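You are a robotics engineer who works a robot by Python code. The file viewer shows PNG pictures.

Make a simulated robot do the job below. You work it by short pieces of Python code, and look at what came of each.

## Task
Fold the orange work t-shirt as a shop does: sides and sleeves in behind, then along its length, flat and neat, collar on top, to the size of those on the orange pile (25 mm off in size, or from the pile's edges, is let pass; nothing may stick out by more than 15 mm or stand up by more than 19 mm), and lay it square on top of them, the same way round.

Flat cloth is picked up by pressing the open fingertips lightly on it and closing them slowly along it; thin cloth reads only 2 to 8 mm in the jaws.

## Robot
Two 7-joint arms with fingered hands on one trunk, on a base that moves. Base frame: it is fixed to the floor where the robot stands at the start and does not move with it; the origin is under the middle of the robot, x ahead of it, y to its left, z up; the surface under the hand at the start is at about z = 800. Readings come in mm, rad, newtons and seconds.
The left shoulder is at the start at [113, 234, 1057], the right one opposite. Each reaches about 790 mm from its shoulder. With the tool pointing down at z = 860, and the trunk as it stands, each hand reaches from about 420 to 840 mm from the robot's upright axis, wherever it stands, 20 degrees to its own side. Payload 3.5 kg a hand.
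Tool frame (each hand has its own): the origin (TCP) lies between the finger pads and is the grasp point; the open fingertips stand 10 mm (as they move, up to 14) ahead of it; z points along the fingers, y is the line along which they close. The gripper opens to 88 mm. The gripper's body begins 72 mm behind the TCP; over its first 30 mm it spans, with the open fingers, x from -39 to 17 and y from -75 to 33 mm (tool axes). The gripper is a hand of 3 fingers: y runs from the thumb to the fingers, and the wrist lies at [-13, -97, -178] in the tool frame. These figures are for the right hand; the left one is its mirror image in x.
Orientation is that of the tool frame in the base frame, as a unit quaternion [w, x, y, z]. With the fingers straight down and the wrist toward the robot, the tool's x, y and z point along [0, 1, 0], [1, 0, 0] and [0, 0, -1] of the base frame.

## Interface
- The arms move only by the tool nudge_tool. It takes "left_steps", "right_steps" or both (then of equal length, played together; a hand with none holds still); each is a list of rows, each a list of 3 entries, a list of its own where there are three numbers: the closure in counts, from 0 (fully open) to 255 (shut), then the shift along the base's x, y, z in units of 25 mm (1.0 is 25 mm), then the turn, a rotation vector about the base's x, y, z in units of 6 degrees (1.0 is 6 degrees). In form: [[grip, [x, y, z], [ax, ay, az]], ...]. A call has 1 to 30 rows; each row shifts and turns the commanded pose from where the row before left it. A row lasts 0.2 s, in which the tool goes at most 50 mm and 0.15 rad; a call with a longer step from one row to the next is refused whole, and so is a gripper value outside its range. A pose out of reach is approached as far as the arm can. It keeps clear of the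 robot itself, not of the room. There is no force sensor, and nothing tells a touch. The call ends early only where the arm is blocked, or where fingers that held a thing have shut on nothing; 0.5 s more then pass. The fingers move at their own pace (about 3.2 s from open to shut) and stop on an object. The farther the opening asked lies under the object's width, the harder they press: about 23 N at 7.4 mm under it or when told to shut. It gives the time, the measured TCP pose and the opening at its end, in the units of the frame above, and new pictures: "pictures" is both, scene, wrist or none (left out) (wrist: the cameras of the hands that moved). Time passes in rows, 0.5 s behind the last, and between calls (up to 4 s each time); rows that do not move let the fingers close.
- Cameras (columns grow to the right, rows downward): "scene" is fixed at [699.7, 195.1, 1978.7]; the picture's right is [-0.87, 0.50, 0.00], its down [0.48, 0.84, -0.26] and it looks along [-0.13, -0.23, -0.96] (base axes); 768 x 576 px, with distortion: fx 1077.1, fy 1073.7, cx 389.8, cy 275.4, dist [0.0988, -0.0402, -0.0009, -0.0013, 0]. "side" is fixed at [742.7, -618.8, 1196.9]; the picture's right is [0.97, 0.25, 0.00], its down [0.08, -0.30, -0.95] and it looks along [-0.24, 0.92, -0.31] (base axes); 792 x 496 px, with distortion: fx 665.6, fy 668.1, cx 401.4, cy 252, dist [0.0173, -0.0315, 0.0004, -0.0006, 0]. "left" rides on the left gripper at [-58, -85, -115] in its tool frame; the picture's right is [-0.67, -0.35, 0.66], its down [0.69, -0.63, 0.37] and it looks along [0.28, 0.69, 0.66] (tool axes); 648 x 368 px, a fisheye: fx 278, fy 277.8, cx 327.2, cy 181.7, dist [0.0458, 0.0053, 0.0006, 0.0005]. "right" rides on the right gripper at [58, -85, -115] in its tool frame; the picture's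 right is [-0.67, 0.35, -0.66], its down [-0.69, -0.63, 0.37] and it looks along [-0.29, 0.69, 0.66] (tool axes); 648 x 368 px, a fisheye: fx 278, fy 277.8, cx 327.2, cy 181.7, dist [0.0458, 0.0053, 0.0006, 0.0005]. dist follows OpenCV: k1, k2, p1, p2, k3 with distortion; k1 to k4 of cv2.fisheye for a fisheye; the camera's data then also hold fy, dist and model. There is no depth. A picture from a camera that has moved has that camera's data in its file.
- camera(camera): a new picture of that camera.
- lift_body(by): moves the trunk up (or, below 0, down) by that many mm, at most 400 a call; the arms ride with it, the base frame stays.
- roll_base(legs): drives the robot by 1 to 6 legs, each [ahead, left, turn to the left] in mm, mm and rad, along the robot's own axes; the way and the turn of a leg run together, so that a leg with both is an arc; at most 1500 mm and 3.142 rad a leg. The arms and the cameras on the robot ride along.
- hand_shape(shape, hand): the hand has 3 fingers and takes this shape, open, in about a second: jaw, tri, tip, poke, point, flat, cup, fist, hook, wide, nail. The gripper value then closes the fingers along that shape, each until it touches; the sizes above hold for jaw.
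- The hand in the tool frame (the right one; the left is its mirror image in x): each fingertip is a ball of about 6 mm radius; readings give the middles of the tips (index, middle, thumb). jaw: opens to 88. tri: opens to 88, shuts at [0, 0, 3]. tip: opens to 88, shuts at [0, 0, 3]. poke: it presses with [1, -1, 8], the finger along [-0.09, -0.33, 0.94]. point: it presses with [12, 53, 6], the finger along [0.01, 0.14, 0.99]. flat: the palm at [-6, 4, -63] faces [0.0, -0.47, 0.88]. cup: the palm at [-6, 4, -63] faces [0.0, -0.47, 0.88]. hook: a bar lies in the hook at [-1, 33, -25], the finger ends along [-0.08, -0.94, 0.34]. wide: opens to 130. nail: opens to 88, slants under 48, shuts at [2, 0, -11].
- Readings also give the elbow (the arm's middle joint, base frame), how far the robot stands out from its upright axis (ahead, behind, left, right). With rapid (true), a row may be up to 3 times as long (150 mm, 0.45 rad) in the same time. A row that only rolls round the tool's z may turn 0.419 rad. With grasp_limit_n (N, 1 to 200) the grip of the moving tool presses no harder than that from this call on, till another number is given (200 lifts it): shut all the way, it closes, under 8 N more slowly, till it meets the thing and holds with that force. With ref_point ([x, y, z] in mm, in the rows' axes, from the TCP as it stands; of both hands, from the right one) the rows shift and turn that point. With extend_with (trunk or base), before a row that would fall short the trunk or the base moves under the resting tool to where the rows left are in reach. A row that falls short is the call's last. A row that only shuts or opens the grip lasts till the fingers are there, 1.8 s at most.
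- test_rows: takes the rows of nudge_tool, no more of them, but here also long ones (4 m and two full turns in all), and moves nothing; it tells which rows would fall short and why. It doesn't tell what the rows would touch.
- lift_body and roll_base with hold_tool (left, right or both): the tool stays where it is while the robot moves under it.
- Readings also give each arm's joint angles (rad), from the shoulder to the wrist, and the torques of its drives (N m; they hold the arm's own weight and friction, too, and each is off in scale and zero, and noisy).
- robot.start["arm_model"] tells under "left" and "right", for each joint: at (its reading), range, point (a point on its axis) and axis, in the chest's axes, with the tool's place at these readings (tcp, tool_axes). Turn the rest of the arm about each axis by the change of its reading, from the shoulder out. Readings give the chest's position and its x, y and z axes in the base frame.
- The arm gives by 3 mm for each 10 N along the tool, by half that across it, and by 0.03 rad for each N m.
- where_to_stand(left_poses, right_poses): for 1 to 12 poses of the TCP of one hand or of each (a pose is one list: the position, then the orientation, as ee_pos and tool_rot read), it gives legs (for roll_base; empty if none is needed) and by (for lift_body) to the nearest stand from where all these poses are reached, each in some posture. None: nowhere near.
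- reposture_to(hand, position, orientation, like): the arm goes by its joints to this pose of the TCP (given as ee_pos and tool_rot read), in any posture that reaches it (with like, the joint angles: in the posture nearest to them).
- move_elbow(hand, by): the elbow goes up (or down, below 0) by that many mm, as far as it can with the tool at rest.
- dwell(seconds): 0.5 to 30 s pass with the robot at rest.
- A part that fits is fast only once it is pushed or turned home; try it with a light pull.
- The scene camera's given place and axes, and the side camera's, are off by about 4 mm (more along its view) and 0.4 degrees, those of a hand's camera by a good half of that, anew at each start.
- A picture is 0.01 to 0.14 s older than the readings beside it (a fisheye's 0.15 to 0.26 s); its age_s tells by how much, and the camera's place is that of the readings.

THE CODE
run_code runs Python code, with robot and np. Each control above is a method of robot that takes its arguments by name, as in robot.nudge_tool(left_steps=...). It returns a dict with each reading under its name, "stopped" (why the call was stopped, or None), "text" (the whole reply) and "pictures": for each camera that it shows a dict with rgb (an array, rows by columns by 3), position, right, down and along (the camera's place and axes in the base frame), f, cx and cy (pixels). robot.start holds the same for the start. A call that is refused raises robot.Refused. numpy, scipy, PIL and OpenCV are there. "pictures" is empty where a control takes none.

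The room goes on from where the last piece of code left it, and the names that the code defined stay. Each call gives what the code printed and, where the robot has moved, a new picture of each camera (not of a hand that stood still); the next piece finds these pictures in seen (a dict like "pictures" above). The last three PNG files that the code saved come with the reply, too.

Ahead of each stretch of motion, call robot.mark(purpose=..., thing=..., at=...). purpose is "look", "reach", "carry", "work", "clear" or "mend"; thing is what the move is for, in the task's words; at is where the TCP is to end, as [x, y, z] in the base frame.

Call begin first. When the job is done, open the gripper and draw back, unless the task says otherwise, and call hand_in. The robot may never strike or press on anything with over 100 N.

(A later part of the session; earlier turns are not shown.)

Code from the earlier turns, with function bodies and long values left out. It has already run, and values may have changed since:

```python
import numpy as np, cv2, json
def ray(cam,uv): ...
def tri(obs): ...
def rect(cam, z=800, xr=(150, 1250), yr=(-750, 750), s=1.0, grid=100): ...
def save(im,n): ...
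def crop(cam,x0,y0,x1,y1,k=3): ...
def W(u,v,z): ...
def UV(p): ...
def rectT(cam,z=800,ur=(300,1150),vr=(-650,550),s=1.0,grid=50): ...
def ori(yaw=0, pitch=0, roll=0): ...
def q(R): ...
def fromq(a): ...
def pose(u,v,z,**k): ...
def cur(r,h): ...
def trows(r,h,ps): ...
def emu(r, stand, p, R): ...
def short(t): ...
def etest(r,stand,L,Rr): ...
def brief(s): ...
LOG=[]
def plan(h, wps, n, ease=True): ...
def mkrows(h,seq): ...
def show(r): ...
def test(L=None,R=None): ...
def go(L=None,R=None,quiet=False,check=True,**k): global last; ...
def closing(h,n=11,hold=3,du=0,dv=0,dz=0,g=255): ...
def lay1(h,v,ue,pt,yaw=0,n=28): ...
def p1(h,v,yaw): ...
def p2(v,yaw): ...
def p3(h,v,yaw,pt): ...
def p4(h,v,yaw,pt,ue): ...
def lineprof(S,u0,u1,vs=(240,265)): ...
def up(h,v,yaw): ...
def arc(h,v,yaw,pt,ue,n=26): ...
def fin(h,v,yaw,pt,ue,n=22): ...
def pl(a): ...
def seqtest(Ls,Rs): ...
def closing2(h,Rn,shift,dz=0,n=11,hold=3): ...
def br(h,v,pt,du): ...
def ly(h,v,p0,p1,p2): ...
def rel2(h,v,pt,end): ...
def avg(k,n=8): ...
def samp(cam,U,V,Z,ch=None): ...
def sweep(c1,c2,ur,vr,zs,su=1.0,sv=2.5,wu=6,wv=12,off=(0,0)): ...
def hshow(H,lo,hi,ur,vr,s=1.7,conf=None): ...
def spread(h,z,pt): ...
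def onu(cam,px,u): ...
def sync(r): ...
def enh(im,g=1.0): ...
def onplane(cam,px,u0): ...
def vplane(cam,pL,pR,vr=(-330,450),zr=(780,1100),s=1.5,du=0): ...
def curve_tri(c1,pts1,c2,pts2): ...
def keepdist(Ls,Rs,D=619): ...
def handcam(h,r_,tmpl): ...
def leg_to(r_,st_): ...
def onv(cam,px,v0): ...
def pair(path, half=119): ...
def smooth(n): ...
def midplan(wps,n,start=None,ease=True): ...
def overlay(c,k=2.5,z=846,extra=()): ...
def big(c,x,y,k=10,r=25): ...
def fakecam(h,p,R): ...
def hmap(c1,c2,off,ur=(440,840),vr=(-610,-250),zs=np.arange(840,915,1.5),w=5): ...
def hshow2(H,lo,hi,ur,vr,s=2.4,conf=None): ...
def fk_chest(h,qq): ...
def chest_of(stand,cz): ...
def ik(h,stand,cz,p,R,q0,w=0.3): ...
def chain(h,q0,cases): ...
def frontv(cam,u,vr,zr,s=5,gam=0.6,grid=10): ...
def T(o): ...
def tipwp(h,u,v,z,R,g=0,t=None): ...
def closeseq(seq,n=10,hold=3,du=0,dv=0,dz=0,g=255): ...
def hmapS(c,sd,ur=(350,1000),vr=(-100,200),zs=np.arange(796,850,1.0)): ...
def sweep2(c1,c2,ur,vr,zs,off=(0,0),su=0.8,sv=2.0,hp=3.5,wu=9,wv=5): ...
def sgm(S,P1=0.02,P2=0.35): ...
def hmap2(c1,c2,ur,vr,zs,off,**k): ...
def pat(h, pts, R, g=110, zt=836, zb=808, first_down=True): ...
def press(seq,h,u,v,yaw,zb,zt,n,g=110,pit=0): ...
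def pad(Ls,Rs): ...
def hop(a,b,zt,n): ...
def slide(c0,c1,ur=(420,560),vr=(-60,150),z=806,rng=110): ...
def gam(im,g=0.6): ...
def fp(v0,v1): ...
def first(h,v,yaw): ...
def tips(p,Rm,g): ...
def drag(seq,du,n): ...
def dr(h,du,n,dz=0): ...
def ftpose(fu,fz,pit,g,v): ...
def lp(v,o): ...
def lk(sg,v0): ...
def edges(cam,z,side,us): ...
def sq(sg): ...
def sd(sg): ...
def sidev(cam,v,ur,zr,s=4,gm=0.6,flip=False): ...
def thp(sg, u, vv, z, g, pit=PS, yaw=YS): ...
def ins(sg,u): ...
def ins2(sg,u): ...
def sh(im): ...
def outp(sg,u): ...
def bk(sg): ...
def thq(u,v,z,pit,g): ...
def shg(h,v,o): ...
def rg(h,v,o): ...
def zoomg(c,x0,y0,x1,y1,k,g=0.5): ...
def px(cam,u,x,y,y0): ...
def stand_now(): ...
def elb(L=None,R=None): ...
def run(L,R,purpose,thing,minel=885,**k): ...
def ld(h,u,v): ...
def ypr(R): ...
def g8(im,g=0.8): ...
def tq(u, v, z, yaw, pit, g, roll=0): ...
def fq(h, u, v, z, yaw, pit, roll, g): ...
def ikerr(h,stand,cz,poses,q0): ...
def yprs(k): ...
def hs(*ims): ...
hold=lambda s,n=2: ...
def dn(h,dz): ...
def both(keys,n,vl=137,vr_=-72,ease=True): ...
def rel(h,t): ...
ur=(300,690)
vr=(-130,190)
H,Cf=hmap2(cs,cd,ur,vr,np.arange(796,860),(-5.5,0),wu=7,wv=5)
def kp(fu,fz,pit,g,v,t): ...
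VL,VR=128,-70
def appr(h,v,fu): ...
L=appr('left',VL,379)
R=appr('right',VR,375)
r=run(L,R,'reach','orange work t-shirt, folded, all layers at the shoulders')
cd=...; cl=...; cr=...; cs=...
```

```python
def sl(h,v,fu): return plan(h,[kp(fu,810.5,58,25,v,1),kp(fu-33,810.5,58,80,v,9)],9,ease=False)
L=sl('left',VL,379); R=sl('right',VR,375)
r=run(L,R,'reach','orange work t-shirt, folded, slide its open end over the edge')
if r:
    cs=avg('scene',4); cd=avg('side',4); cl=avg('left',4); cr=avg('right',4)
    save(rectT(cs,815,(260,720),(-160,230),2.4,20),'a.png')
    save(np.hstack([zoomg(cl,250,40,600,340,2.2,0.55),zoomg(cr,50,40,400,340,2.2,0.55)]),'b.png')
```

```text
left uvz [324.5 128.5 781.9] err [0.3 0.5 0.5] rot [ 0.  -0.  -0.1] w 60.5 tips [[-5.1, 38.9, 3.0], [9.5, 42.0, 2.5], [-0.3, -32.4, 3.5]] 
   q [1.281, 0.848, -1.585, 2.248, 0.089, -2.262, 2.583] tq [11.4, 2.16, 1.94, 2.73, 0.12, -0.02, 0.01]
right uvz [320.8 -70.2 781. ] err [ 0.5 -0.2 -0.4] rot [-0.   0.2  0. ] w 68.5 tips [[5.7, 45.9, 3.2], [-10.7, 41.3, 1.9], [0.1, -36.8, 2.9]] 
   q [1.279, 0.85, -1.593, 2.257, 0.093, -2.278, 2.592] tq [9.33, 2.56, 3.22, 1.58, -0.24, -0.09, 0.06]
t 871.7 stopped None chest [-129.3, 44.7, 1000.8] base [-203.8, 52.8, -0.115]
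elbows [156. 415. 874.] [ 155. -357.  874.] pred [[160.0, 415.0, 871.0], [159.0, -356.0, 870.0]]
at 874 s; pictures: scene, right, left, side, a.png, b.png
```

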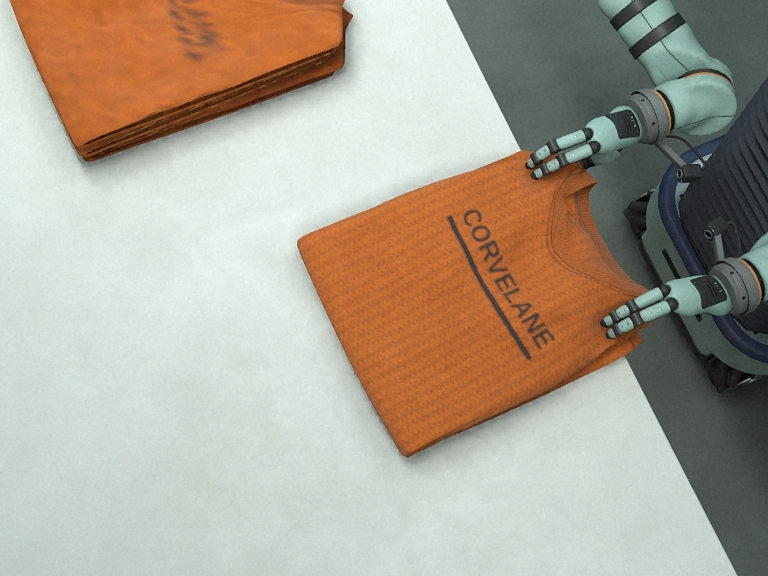

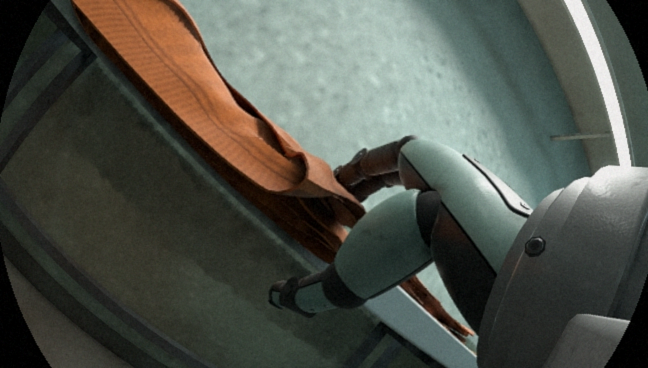

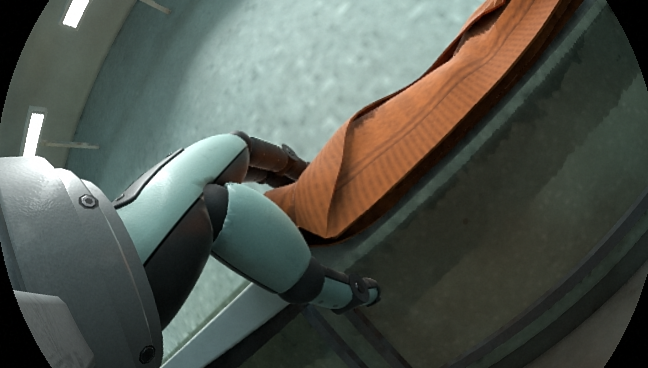

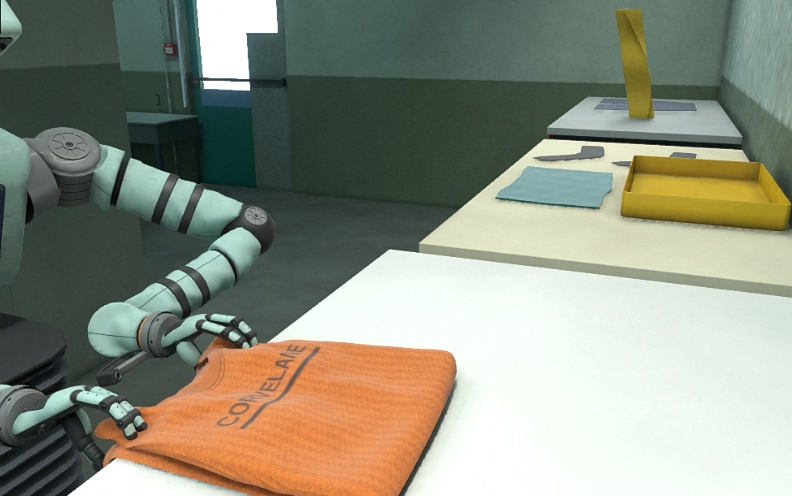

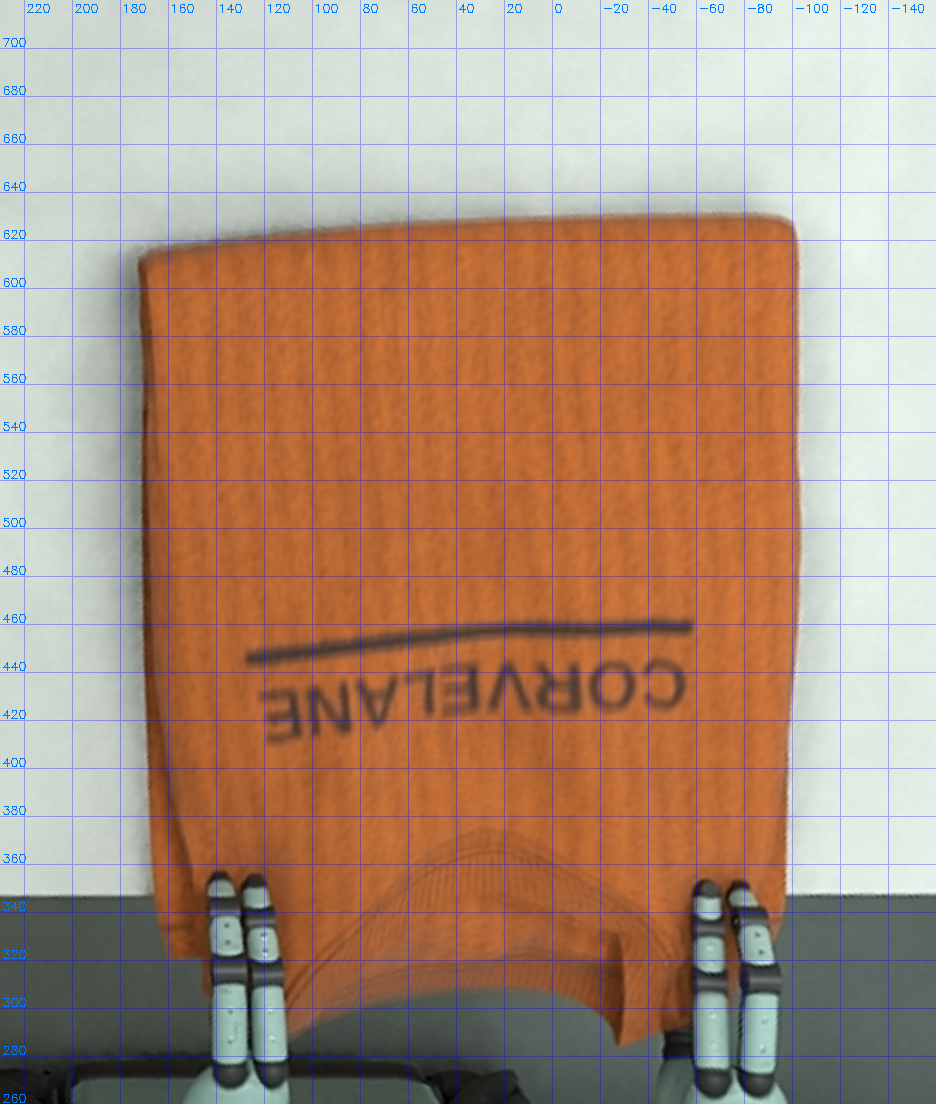

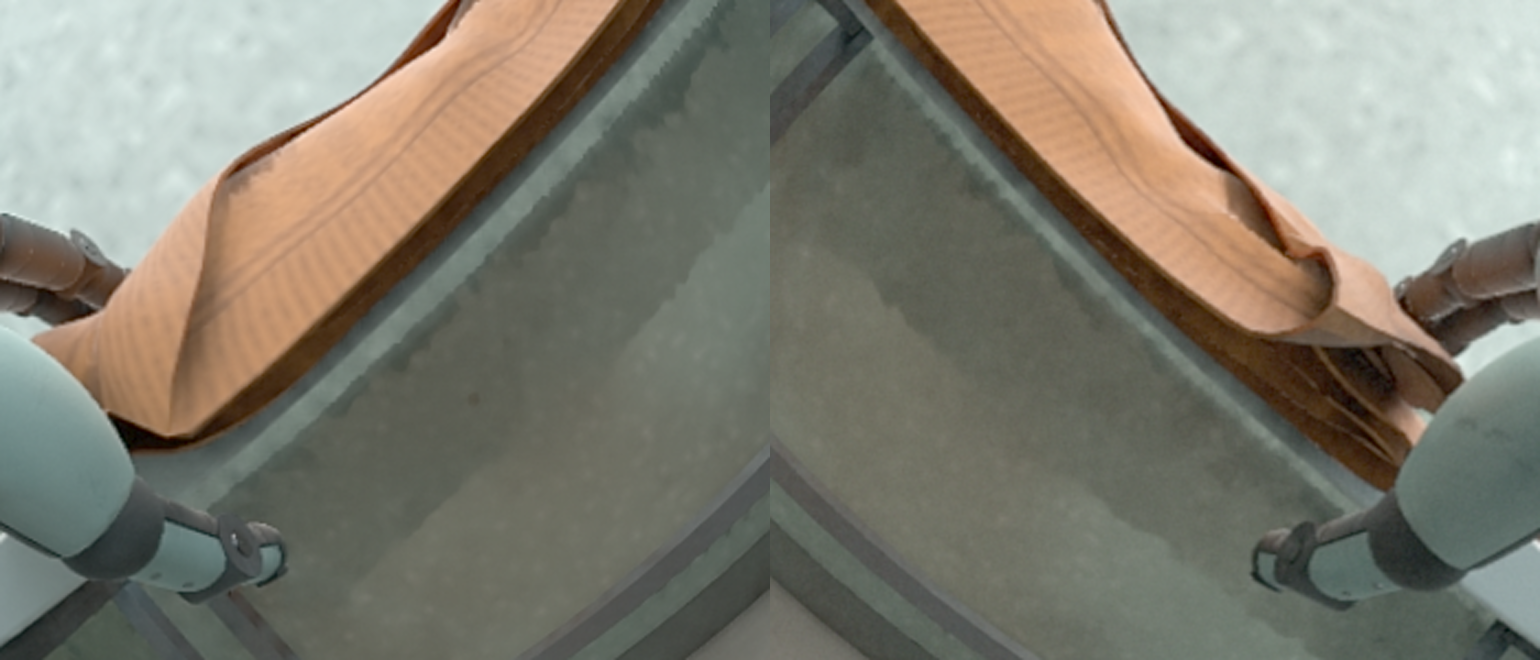

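```python
def cz(h,v,fu): 
    s=plan(h,[kp(fu-1,811,70,105,v,4),kp(min(fu-2,342),811.5,75,145,v,7),kp(337,812.5,75,190,v,10),kp(333,814,73,230,v,13),kp(331,815,70,255,v,15)],15,ease=False)
    return s+[s[-1]]*3
L=cz('left',VL,346); R=cz('right',VR,342)
print([tips(*a)[1].tolist() for a in L[2:15:2]])
r=run(L,R,'reach','orange work t-shirt, folded, all layers at the shoulders')
if r:
    cs=avg('scene',4); cd=avg('side',4); cl=avg('left',4); cr=avg('right',4)
    save(rectT(cs,815,(260,720),(-160,230),2.4,20),'a.png')
    save(np.hstack([zoomg(cl,250,40,600,340,2.2,0.55),zoomg(cr,50,40,400,340,2.2,0.55)]),'b.png')
```

```text
[[319.0, 128.0, 750.0], [324.0, 128.0, 754.0], [328.0, 128.0, 763.0], [327.0, 128.0, 773.0], [326.0, 128.0, 784.0], [326.0, 128.0, 794.0], [325.0, 128.0, 800.0]]
left uvz [325.4 128.5 807.6] err [ 0.3  0.5 -0. ] rot [ 0.2 -0.3  0.1] w 0.0 tips [[-5.2, 5.7, 4.0], [7.0, 6.4, 4.7], [-0.1, -11.0, 2.3]] 
   q [1.213, 0.829, -1.555, 2.189, -0.187, -2.243, 2.527] tq [11.45, 1.58, 2.36, 2.83, 0.2, 0.08, 0.0]
right uvz [325.1 -69.8 808.5] err [-0.   0.2  0.9] rot [ 0.2 -0.1 -0.1] w 0.0 tips [[4.8, 8.0, 4.3], [-11.3, 7.1, 3.3], [0.0, -9.1, 2.8]] 
   q [1.222, 0.834, -1.564, 2.197, -0.168, -2.257, 2.548] tq [8.26, 3.24, 2.06, 1.49, 0.34, 0.3, -0.03]
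t 877.7 stopped None chest [-129.8, 45.0, 1001.4] base [-203.7, 52.8, -0.115]
elbows [146. 416. 858.] [ 147. -357.  861.] pred [[163.0, 410.0, 869.0], [163.0, -352.0, 871.0]]
at 878 s; pictures: scene, right, left, side, a.png, b.png
```

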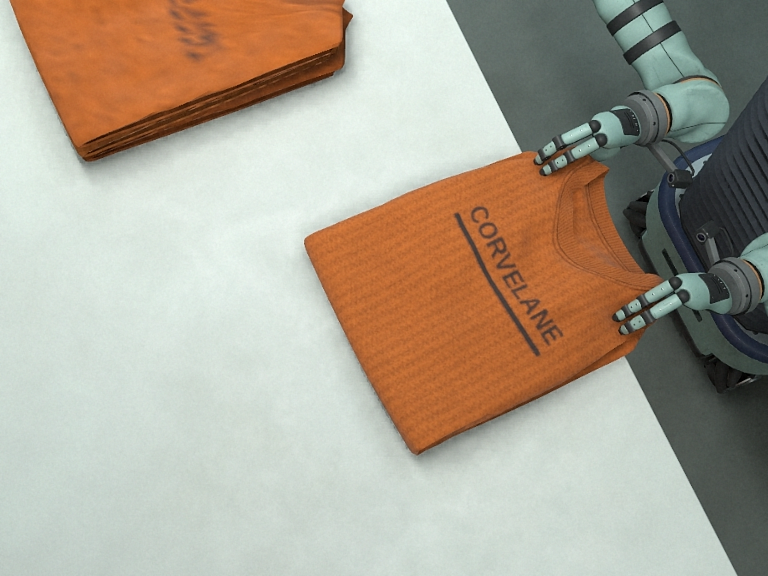

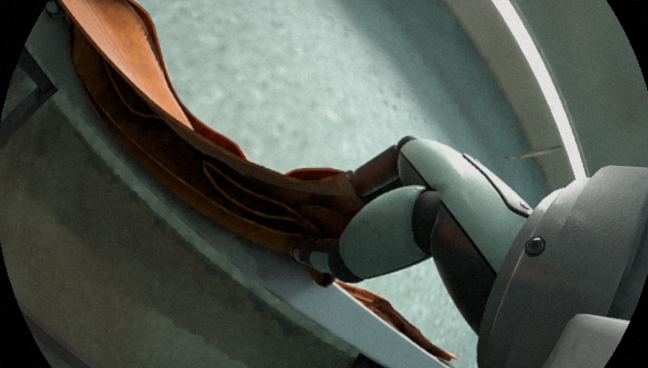

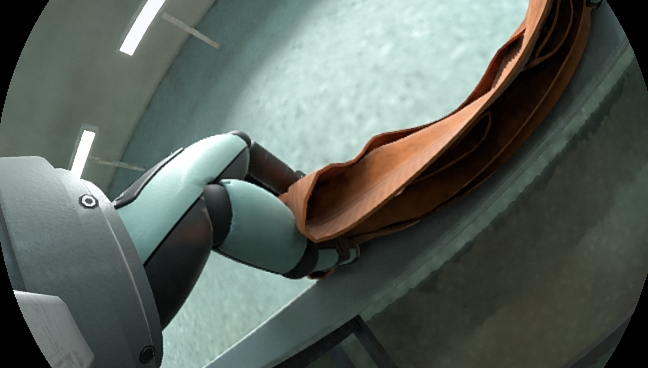

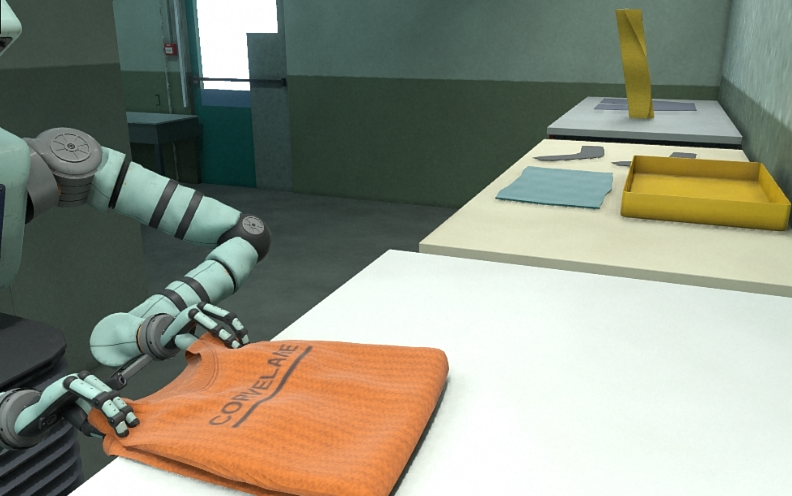

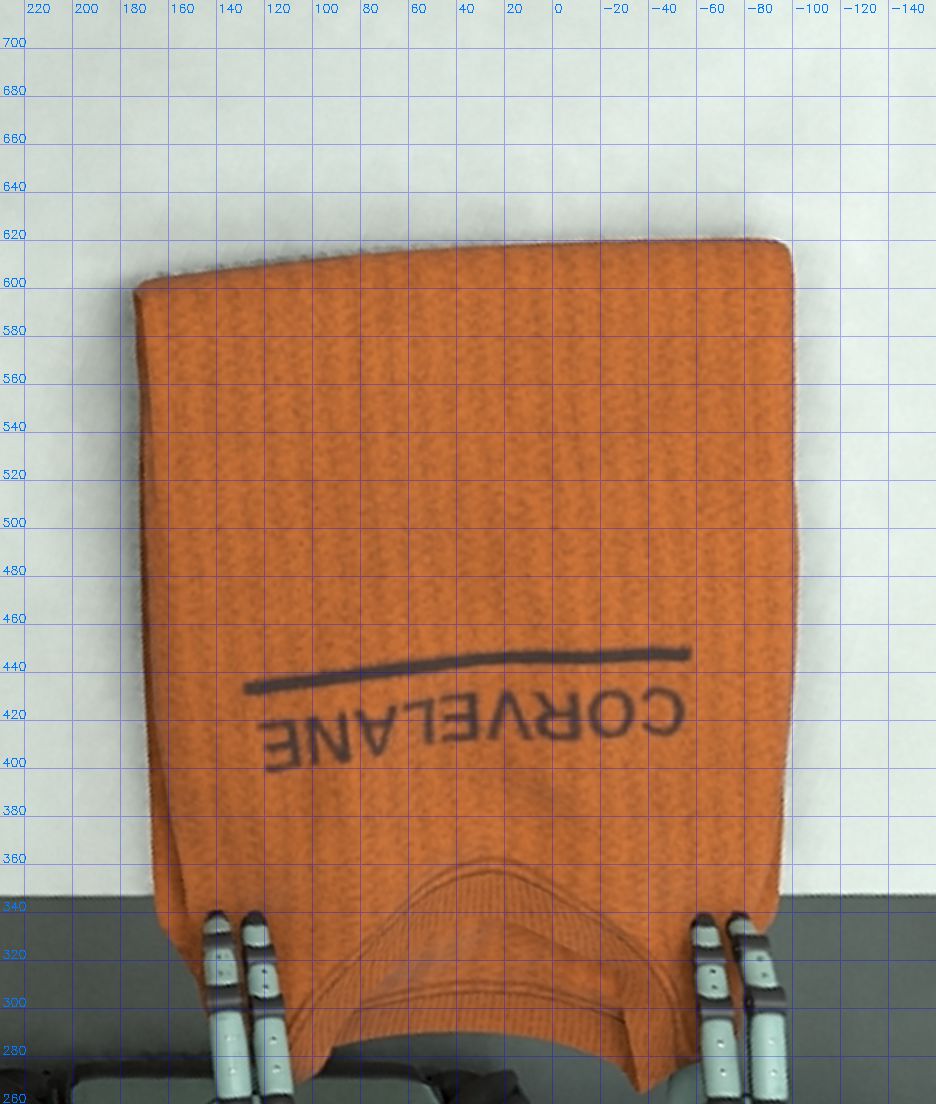

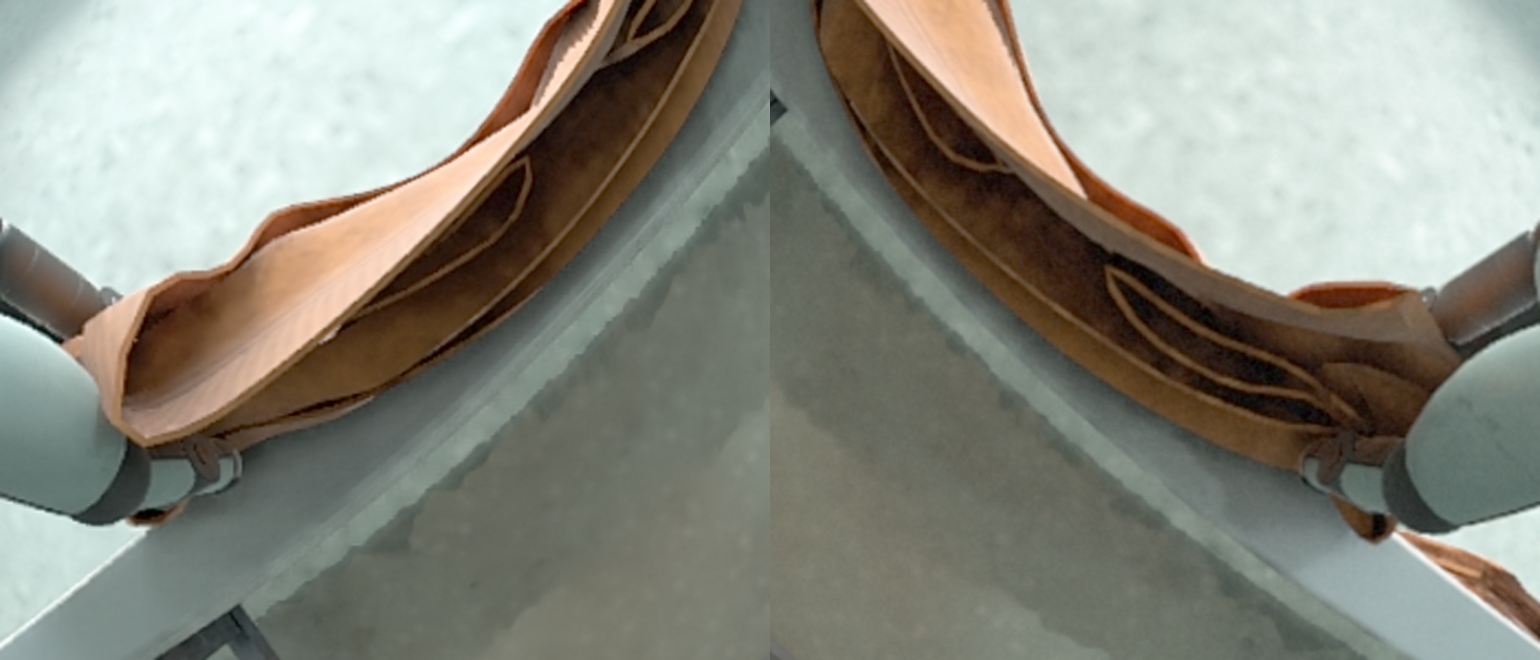

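```python
L,R=both([(327,835,64),(350,882,54)],7,vl=VL+1,vr_=VR-1)
r=run(L,R,'carry','orange work t-shirt, folded, to the orange pile')
cl=avg('left',4); cr=avg('right',4)
save(np.hstack([zoomg(cl,250,40,600,368,2.2,0.55),zoomg(cr,50,40,400,368,2.2,0.55)]),'b.png')
```

```text
left uvz [350.8 128.8 881. ] err [ 0.8 -0.2 -1. ] rot [-0.2  0.   0. ] w 0.0 tips [[-6.2, 5.8, 3.4], [11.0, 4.6, 3.8], [-0.1, -12.3, 3.9]] 
   q [1.363, 0.935, -1.251, 2.391, 0.367, -2.15, 2.304] tq [15.65, 1.91, 3.36, 2.05, -0.73, -0.34, 0.09]
right uvz [350.9 -71.8 881. ] err [ 0.9 -0.8 -1. ] rot [ 0.1  0.1 -0.2] w 0.0 tips [[6.0, 7.1, 3.8], [-8.6, 7.1, 5.0], [0.9, -9.9, 2.9]] 
   q [1.365, 0.942, -1.251, 2.393, 0.37, -2.15, 2.306] tq [10.75, 3.52, 4.62, 1.07, -0.74, -0.47, 0.03]
t 879.9 stopped None chest [-129.0, 44.7, 1001.9] base [-203.8, 52.8, -0.115]
elbows [165. 428. 917.] [ 164. -371.  918.] pred [[170.0, 428.0, 913.0], [171.0, -370.0, 917.0]]
at 880 s; pictures: scene, right, left, side, b.png
```

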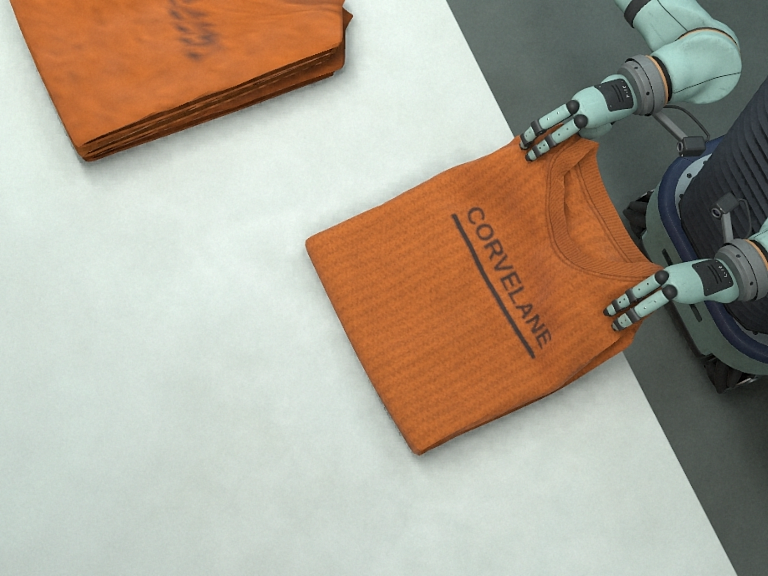

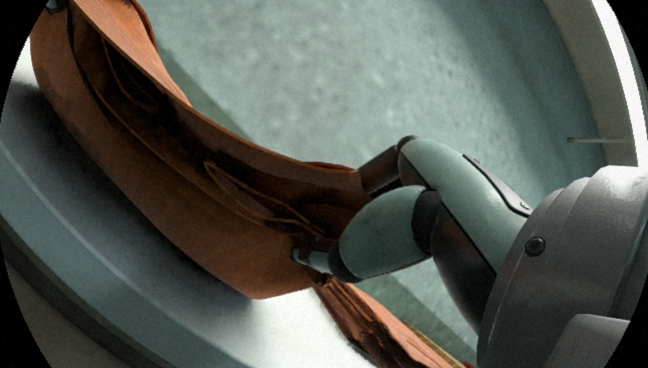

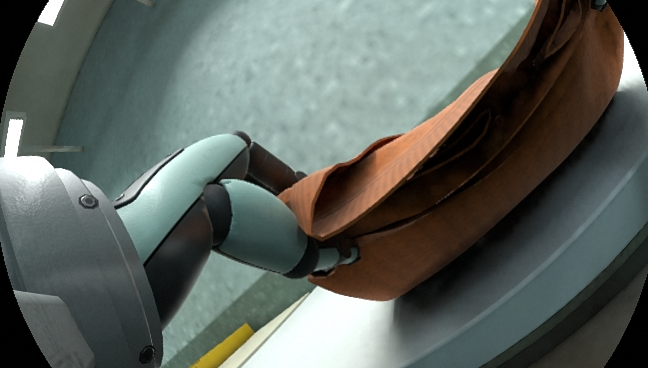

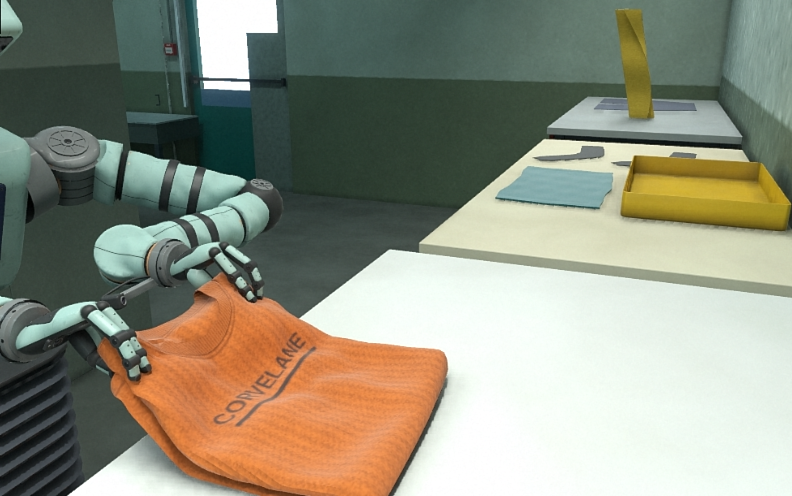

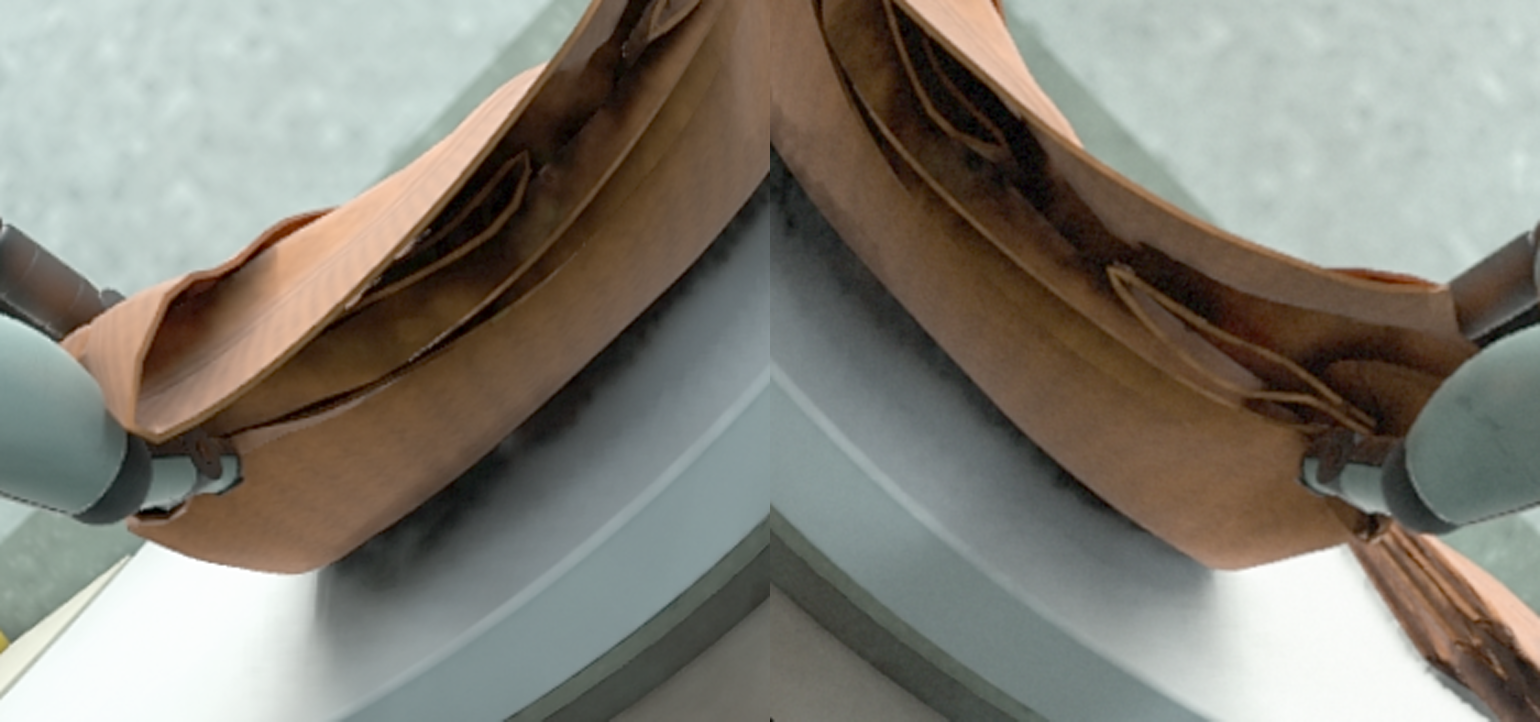

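```python
import inspect
from PIL import Image
a=robot.camera(camera='scene'); b=robot.camera(camera='side')
A=a['pictures']['scene']['rgb'];B=b['pictures']['side']['rgb']
Image.fromarray(A).save('s1.png');Image.fromarray(B).save('s2.png')
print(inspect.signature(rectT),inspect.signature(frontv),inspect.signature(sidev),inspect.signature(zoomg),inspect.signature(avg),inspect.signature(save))
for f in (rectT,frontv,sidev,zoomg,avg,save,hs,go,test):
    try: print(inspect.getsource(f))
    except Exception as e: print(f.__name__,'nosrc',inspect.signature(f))
print(stand_now())
```

```text
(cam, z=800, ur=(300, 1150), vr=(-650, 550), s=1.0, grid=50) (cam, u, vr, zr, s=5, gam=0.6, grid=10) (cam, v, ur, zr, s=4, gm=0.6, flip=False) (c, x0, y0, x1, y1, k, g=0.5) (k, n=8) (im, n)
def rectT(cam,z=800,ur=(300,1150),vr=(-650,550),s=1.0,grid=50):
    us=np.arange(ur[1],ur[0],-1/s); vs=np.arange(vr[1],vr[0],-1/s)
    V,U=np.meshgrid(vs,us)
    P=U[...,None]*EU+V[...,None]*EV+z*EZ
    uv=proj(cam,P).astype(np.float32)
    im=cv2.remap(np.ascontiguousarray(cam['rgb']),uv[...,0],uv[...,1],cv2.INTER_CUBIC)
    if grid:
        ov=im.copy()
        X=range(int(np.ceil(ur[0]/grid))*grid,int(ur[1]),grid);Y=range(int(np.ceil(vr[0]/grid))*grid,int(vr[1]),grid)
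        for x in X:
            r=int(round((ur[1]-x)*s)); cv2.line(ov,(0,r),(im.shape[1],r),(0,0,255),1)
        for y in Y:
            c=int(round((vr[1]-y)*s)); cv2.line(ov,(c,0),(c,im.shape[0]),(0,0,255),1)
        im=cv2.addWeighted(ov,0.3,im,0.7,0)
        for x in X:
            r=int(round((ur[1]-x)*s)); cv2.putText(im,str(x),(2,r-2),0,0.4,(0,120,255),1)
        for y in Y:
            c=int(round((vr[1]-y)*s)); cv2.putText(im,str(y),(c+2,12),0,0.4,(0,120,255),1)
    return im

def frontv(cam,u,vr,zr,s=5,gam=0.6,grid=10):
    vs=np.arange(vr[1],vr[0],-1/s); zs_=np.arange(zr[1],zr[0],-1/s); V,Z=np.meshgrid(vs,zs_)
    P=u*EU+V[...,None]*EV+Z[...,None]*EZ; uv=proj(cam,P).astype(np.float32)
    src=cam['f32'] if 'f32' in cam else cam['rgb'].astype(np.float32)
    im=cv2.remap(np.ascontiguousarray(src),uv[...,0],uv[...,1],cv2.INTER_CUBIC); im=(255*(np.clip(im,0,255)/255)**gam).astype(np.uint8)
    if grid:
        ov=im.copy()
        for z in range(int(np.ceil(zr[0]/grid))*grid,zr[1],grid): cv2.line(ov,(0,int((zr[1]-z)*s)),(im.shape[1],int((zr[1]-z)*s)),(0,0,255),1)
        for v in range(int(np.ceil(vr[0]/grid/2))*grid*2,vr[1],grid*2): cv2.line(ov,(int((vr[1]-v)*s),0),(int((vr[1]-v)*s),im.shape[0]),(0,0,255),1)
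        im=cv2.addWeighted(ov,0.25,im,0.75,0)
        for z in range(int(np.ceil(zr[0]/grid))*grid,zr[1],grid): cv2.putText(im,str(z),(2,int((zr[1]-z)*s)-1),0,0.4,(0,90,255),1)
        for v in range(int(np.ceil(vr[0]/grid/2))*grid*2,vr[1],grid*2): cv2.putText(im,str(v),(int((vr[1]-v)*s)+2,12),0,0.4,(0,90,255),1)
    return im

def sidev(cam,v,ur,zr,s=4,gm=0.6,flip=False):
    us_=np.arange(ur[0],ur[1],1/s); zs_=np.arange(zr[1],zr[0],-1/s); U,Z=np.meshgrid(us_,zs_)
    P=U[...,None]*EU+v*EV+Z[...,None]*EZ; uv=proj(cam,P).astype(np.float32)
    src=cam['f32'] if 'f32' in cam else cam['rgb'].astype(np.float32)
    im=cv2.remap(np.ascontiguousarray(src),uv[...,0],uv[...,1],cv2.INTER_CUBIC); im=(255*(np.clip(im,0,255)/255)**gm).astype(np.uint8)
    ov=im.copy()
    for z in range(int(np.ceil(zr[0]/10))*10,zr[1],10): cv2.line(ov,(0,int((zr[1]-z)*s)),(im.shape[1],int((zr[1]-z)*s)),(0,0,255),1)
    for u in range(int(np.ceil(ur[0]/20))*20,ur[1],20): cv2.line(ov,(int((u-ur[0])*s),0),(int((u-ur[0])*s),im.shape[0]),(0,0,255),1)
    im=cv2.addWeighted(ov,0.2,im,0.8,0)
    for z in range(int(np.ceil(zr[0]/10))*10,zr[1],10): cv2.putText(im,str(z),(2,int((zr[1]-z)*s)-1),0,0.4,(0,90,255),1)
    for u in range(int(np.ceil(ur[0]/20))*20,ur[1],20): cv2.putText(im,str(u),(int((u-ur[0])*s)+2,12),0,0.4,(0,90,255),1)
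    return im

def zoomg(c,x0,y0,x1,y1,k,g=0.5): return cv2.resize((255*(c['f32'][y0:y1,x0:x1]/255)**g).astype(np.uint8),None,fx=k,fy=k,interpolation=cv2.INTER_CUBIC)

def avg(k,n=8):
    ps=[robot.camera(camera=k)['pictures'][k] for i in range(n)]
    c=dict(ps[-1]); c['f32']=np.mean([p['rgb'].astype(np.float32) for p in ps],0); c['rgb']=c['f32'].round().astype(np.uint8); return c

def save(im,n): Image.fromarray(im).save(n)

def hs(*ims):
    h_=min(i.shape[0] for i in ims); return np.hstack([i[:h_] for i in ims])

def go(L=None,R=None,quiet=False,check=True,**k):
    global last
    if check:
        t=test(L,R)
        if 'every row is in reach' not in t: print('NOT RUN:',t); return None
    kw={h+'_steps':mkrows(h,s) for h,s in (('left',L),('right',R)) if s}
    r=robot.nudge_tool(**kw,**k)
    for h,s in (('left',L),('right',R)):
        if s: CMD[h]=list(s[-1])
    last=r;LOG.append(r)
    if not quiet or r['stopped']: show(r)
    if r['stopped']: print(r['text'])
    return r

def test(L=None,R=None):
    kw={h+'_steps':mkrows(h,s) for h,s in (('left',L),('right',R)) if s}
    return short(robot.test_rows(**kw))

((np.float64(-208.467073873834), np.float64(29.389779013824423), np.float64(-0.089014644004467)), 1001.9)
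at 880 s; pictures: s1.png, s2.png
```

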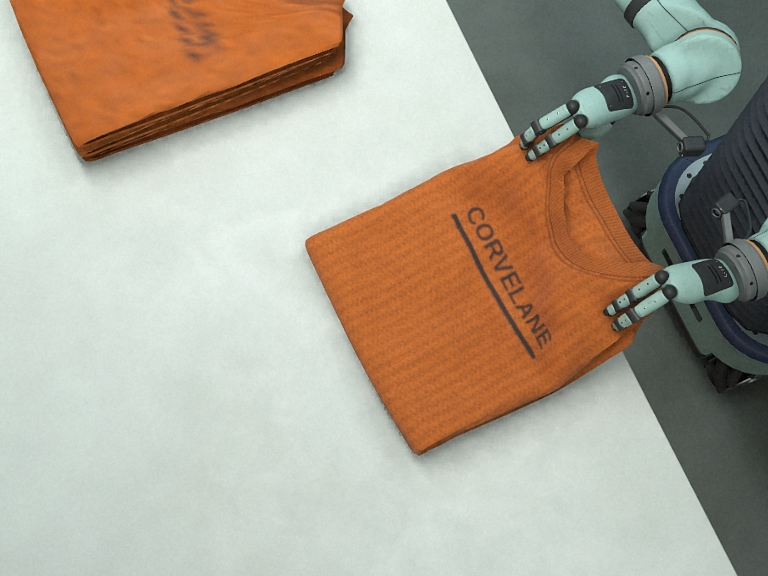

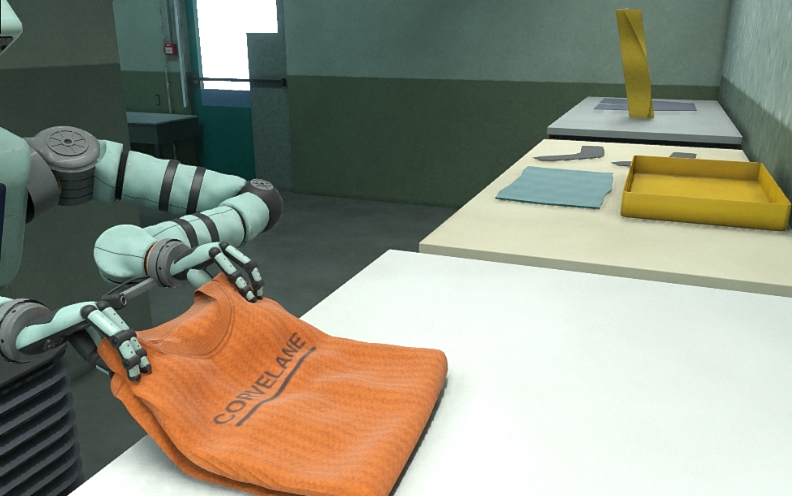

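```python
L,R=both([(392,965,44),(440,1030,33),(484,1100,22)],16,vl=129,vr_=-71)
r=run(L,R,'carry','orange work t-shirt, folded, to the orange pile')
if r and not r['stopped']:
    robot.mark(purpose='carry',thing='orange work t-shirt, folded, to the orange pile',at=W(484,129,1201).tolist())
    r=robot.lift_body(by=101); last=r; LOG.append(r); sync(r); show(r)
    print(stand_now())
```

```text
left uvz [ 485.   128.7 1099. ] err [ 1.  -0.3 -1. ] rot [ 0.   0.  -0.1] w 0.0 tips [[-4.2, 3.8, 3.6], [8.0, 4.0, 4.4], [-1.4, -12.9, 3.9]] 
   q [2.002, 0.859, -0.855, 1.497, 1.443, -1.866, 1.529] tq [20.48, 2.59, 3.74, 0.28, -0.45, 0.02, 0.05]
right uvz [ 484.9  -72.  1099.5] err [ 0.9 -1.  -0.5] rot [ 0.1 -0.1 -0.3] w 0.0 tips [[6.0, 5.8, 3.3], [-7.8, 6.1, 3.8], [0.9, -11.4, 3.3]] 
   q [2.012, 0.873, -0.878, 1.501, 1.45, -1.852, 1.536] tq [15.76, 3.87, 5.28, -1.4, -0.55, -0.04, 0.09]
t 884.4 stopped None chest [-127.8, 44.6, 1001.3] base [-203.7, 52.8, -0.115]
elbows [ 203.  358. 1086.] [ 200. -302. 1089.] pred [[209.0, 359.0, 1082.0], [208.0, -301.0, 1083.0]]
left uvz [ 486.5  128.9 1197.5] err [0. 0. 0.] rot [0. 0. 0.] w 0.0 tips [[-4.2, 3.8, 3.6], [8.0, 4.0, 4.4], [-1.4, -12.9, 3.9]] 
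   q [1.744, 0.656, -0.695, 1.285, 1.229, -1.777, 1.323] tq [23.08, 2.74, 3.5, 1.31, -0.34, 0.05, 0.15]
right uvz [ 486.5  -71.7 1198.1] err [0. 0. 0.] rot [0. 0. 0.] w 0.0 tips [[6.0, 5.8, 3.3], [-7.8, 6.1, 3.8], [0.9, -11.4, 3.3]] 
   q [1.747, 0.665, -0.705, 1.29, 1.232, -1.77, 1.33] tq [16.62, 4.28, 5.2, 0.32, -0.43, 0.06, 0.06]
t 886.3 stopped None chest [-174.9, 49.9, 1116.8] base [-203.8, 52.8, -0.115]
((np.float64(-208.467073873834), np.float64(29.389779013824423), np.float64(-0.089014644004467)), 1116.8)
at 886 s; pictures: scene, right, left, side
```

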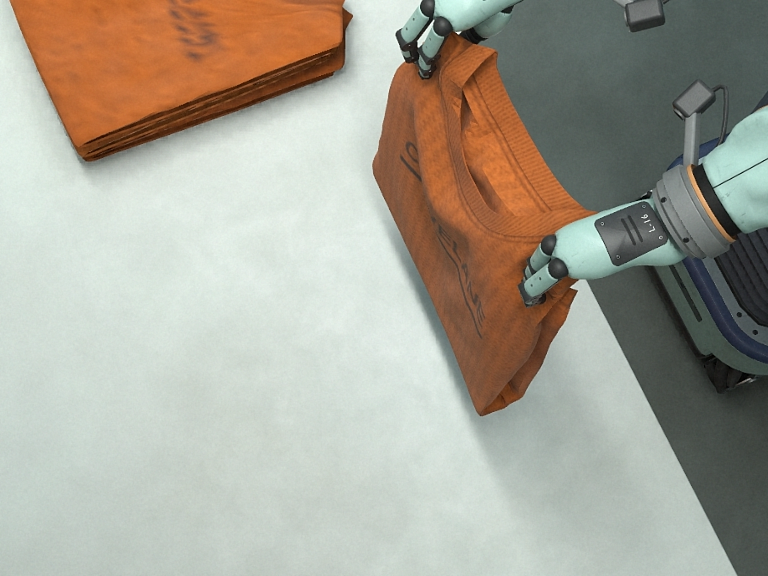

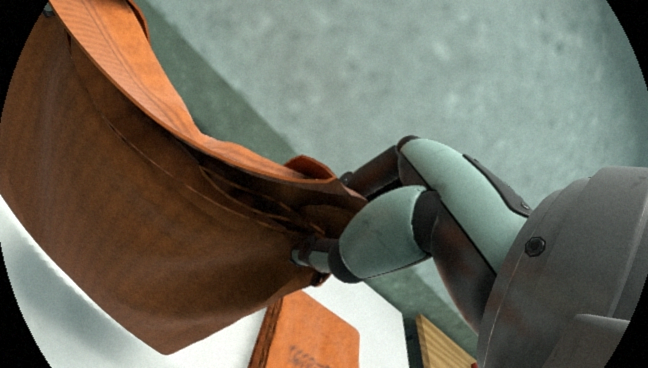

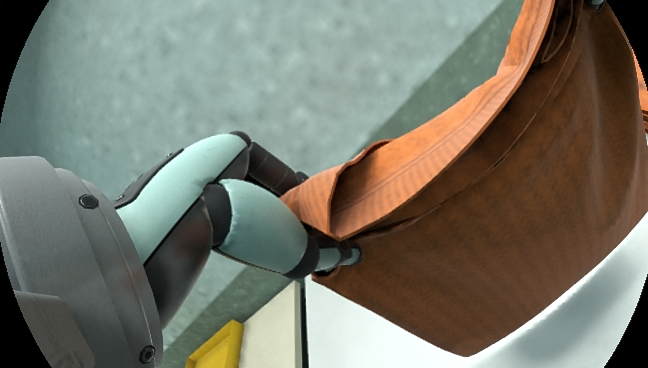

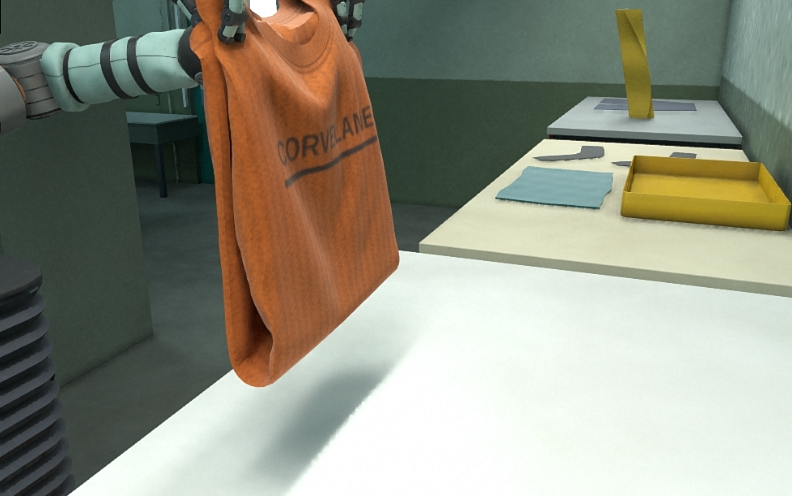

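```python
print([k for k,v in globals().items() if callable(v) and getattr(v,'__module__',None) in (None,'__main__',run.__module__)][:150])
cs=avg('scene',6); cd=avg('side',6); cl=avg('left',6); cr=avg('right',6)
save(hs(frontv(cl,480,(-170,230),(860,1220),s=2),frontv(cr,480,(-170,230),(860,1220),s=2)),'h1.png')
save(hs(frontv(cs,500,(-170,230),(860,1220),s=2),frontv(cd,500,(-170,230),(860,1220),s=2)),'h2.png')
```

```text
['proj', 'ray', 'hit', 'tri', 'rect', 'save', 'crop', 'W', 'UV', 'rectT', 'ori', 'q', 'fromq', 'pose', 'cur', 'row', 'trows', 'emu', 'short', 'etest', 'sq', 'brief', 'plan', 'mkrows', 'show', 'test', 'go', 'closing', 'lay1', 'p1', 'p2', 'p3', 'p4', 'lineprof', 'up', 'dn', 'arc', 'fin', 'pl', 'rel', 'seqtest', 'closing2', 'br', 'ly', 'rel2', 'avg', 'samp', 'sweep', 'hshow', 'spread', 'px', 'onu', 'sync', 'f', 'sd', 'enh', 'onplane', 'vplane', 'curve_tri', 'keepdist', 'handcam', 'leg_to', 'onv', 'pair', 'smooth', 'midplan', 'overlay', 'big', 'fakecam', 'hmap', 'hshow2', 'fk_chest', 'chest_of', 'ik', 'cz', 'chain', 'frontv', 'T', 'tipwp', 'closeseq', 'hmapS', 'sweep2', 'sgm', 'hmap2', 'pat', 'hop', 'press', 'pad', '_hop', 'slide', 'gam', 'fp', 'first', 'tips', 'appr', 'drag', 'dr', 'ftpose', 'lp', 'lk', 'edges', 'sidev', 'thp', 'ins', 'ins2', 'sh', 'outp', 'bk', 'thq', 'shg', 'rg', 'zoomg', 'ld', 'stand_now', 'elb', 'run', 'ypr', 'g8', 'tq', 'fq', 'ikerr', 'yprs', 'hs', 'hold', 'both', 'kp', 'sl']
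at 887 s; pictures: h1.png, h2.png
```

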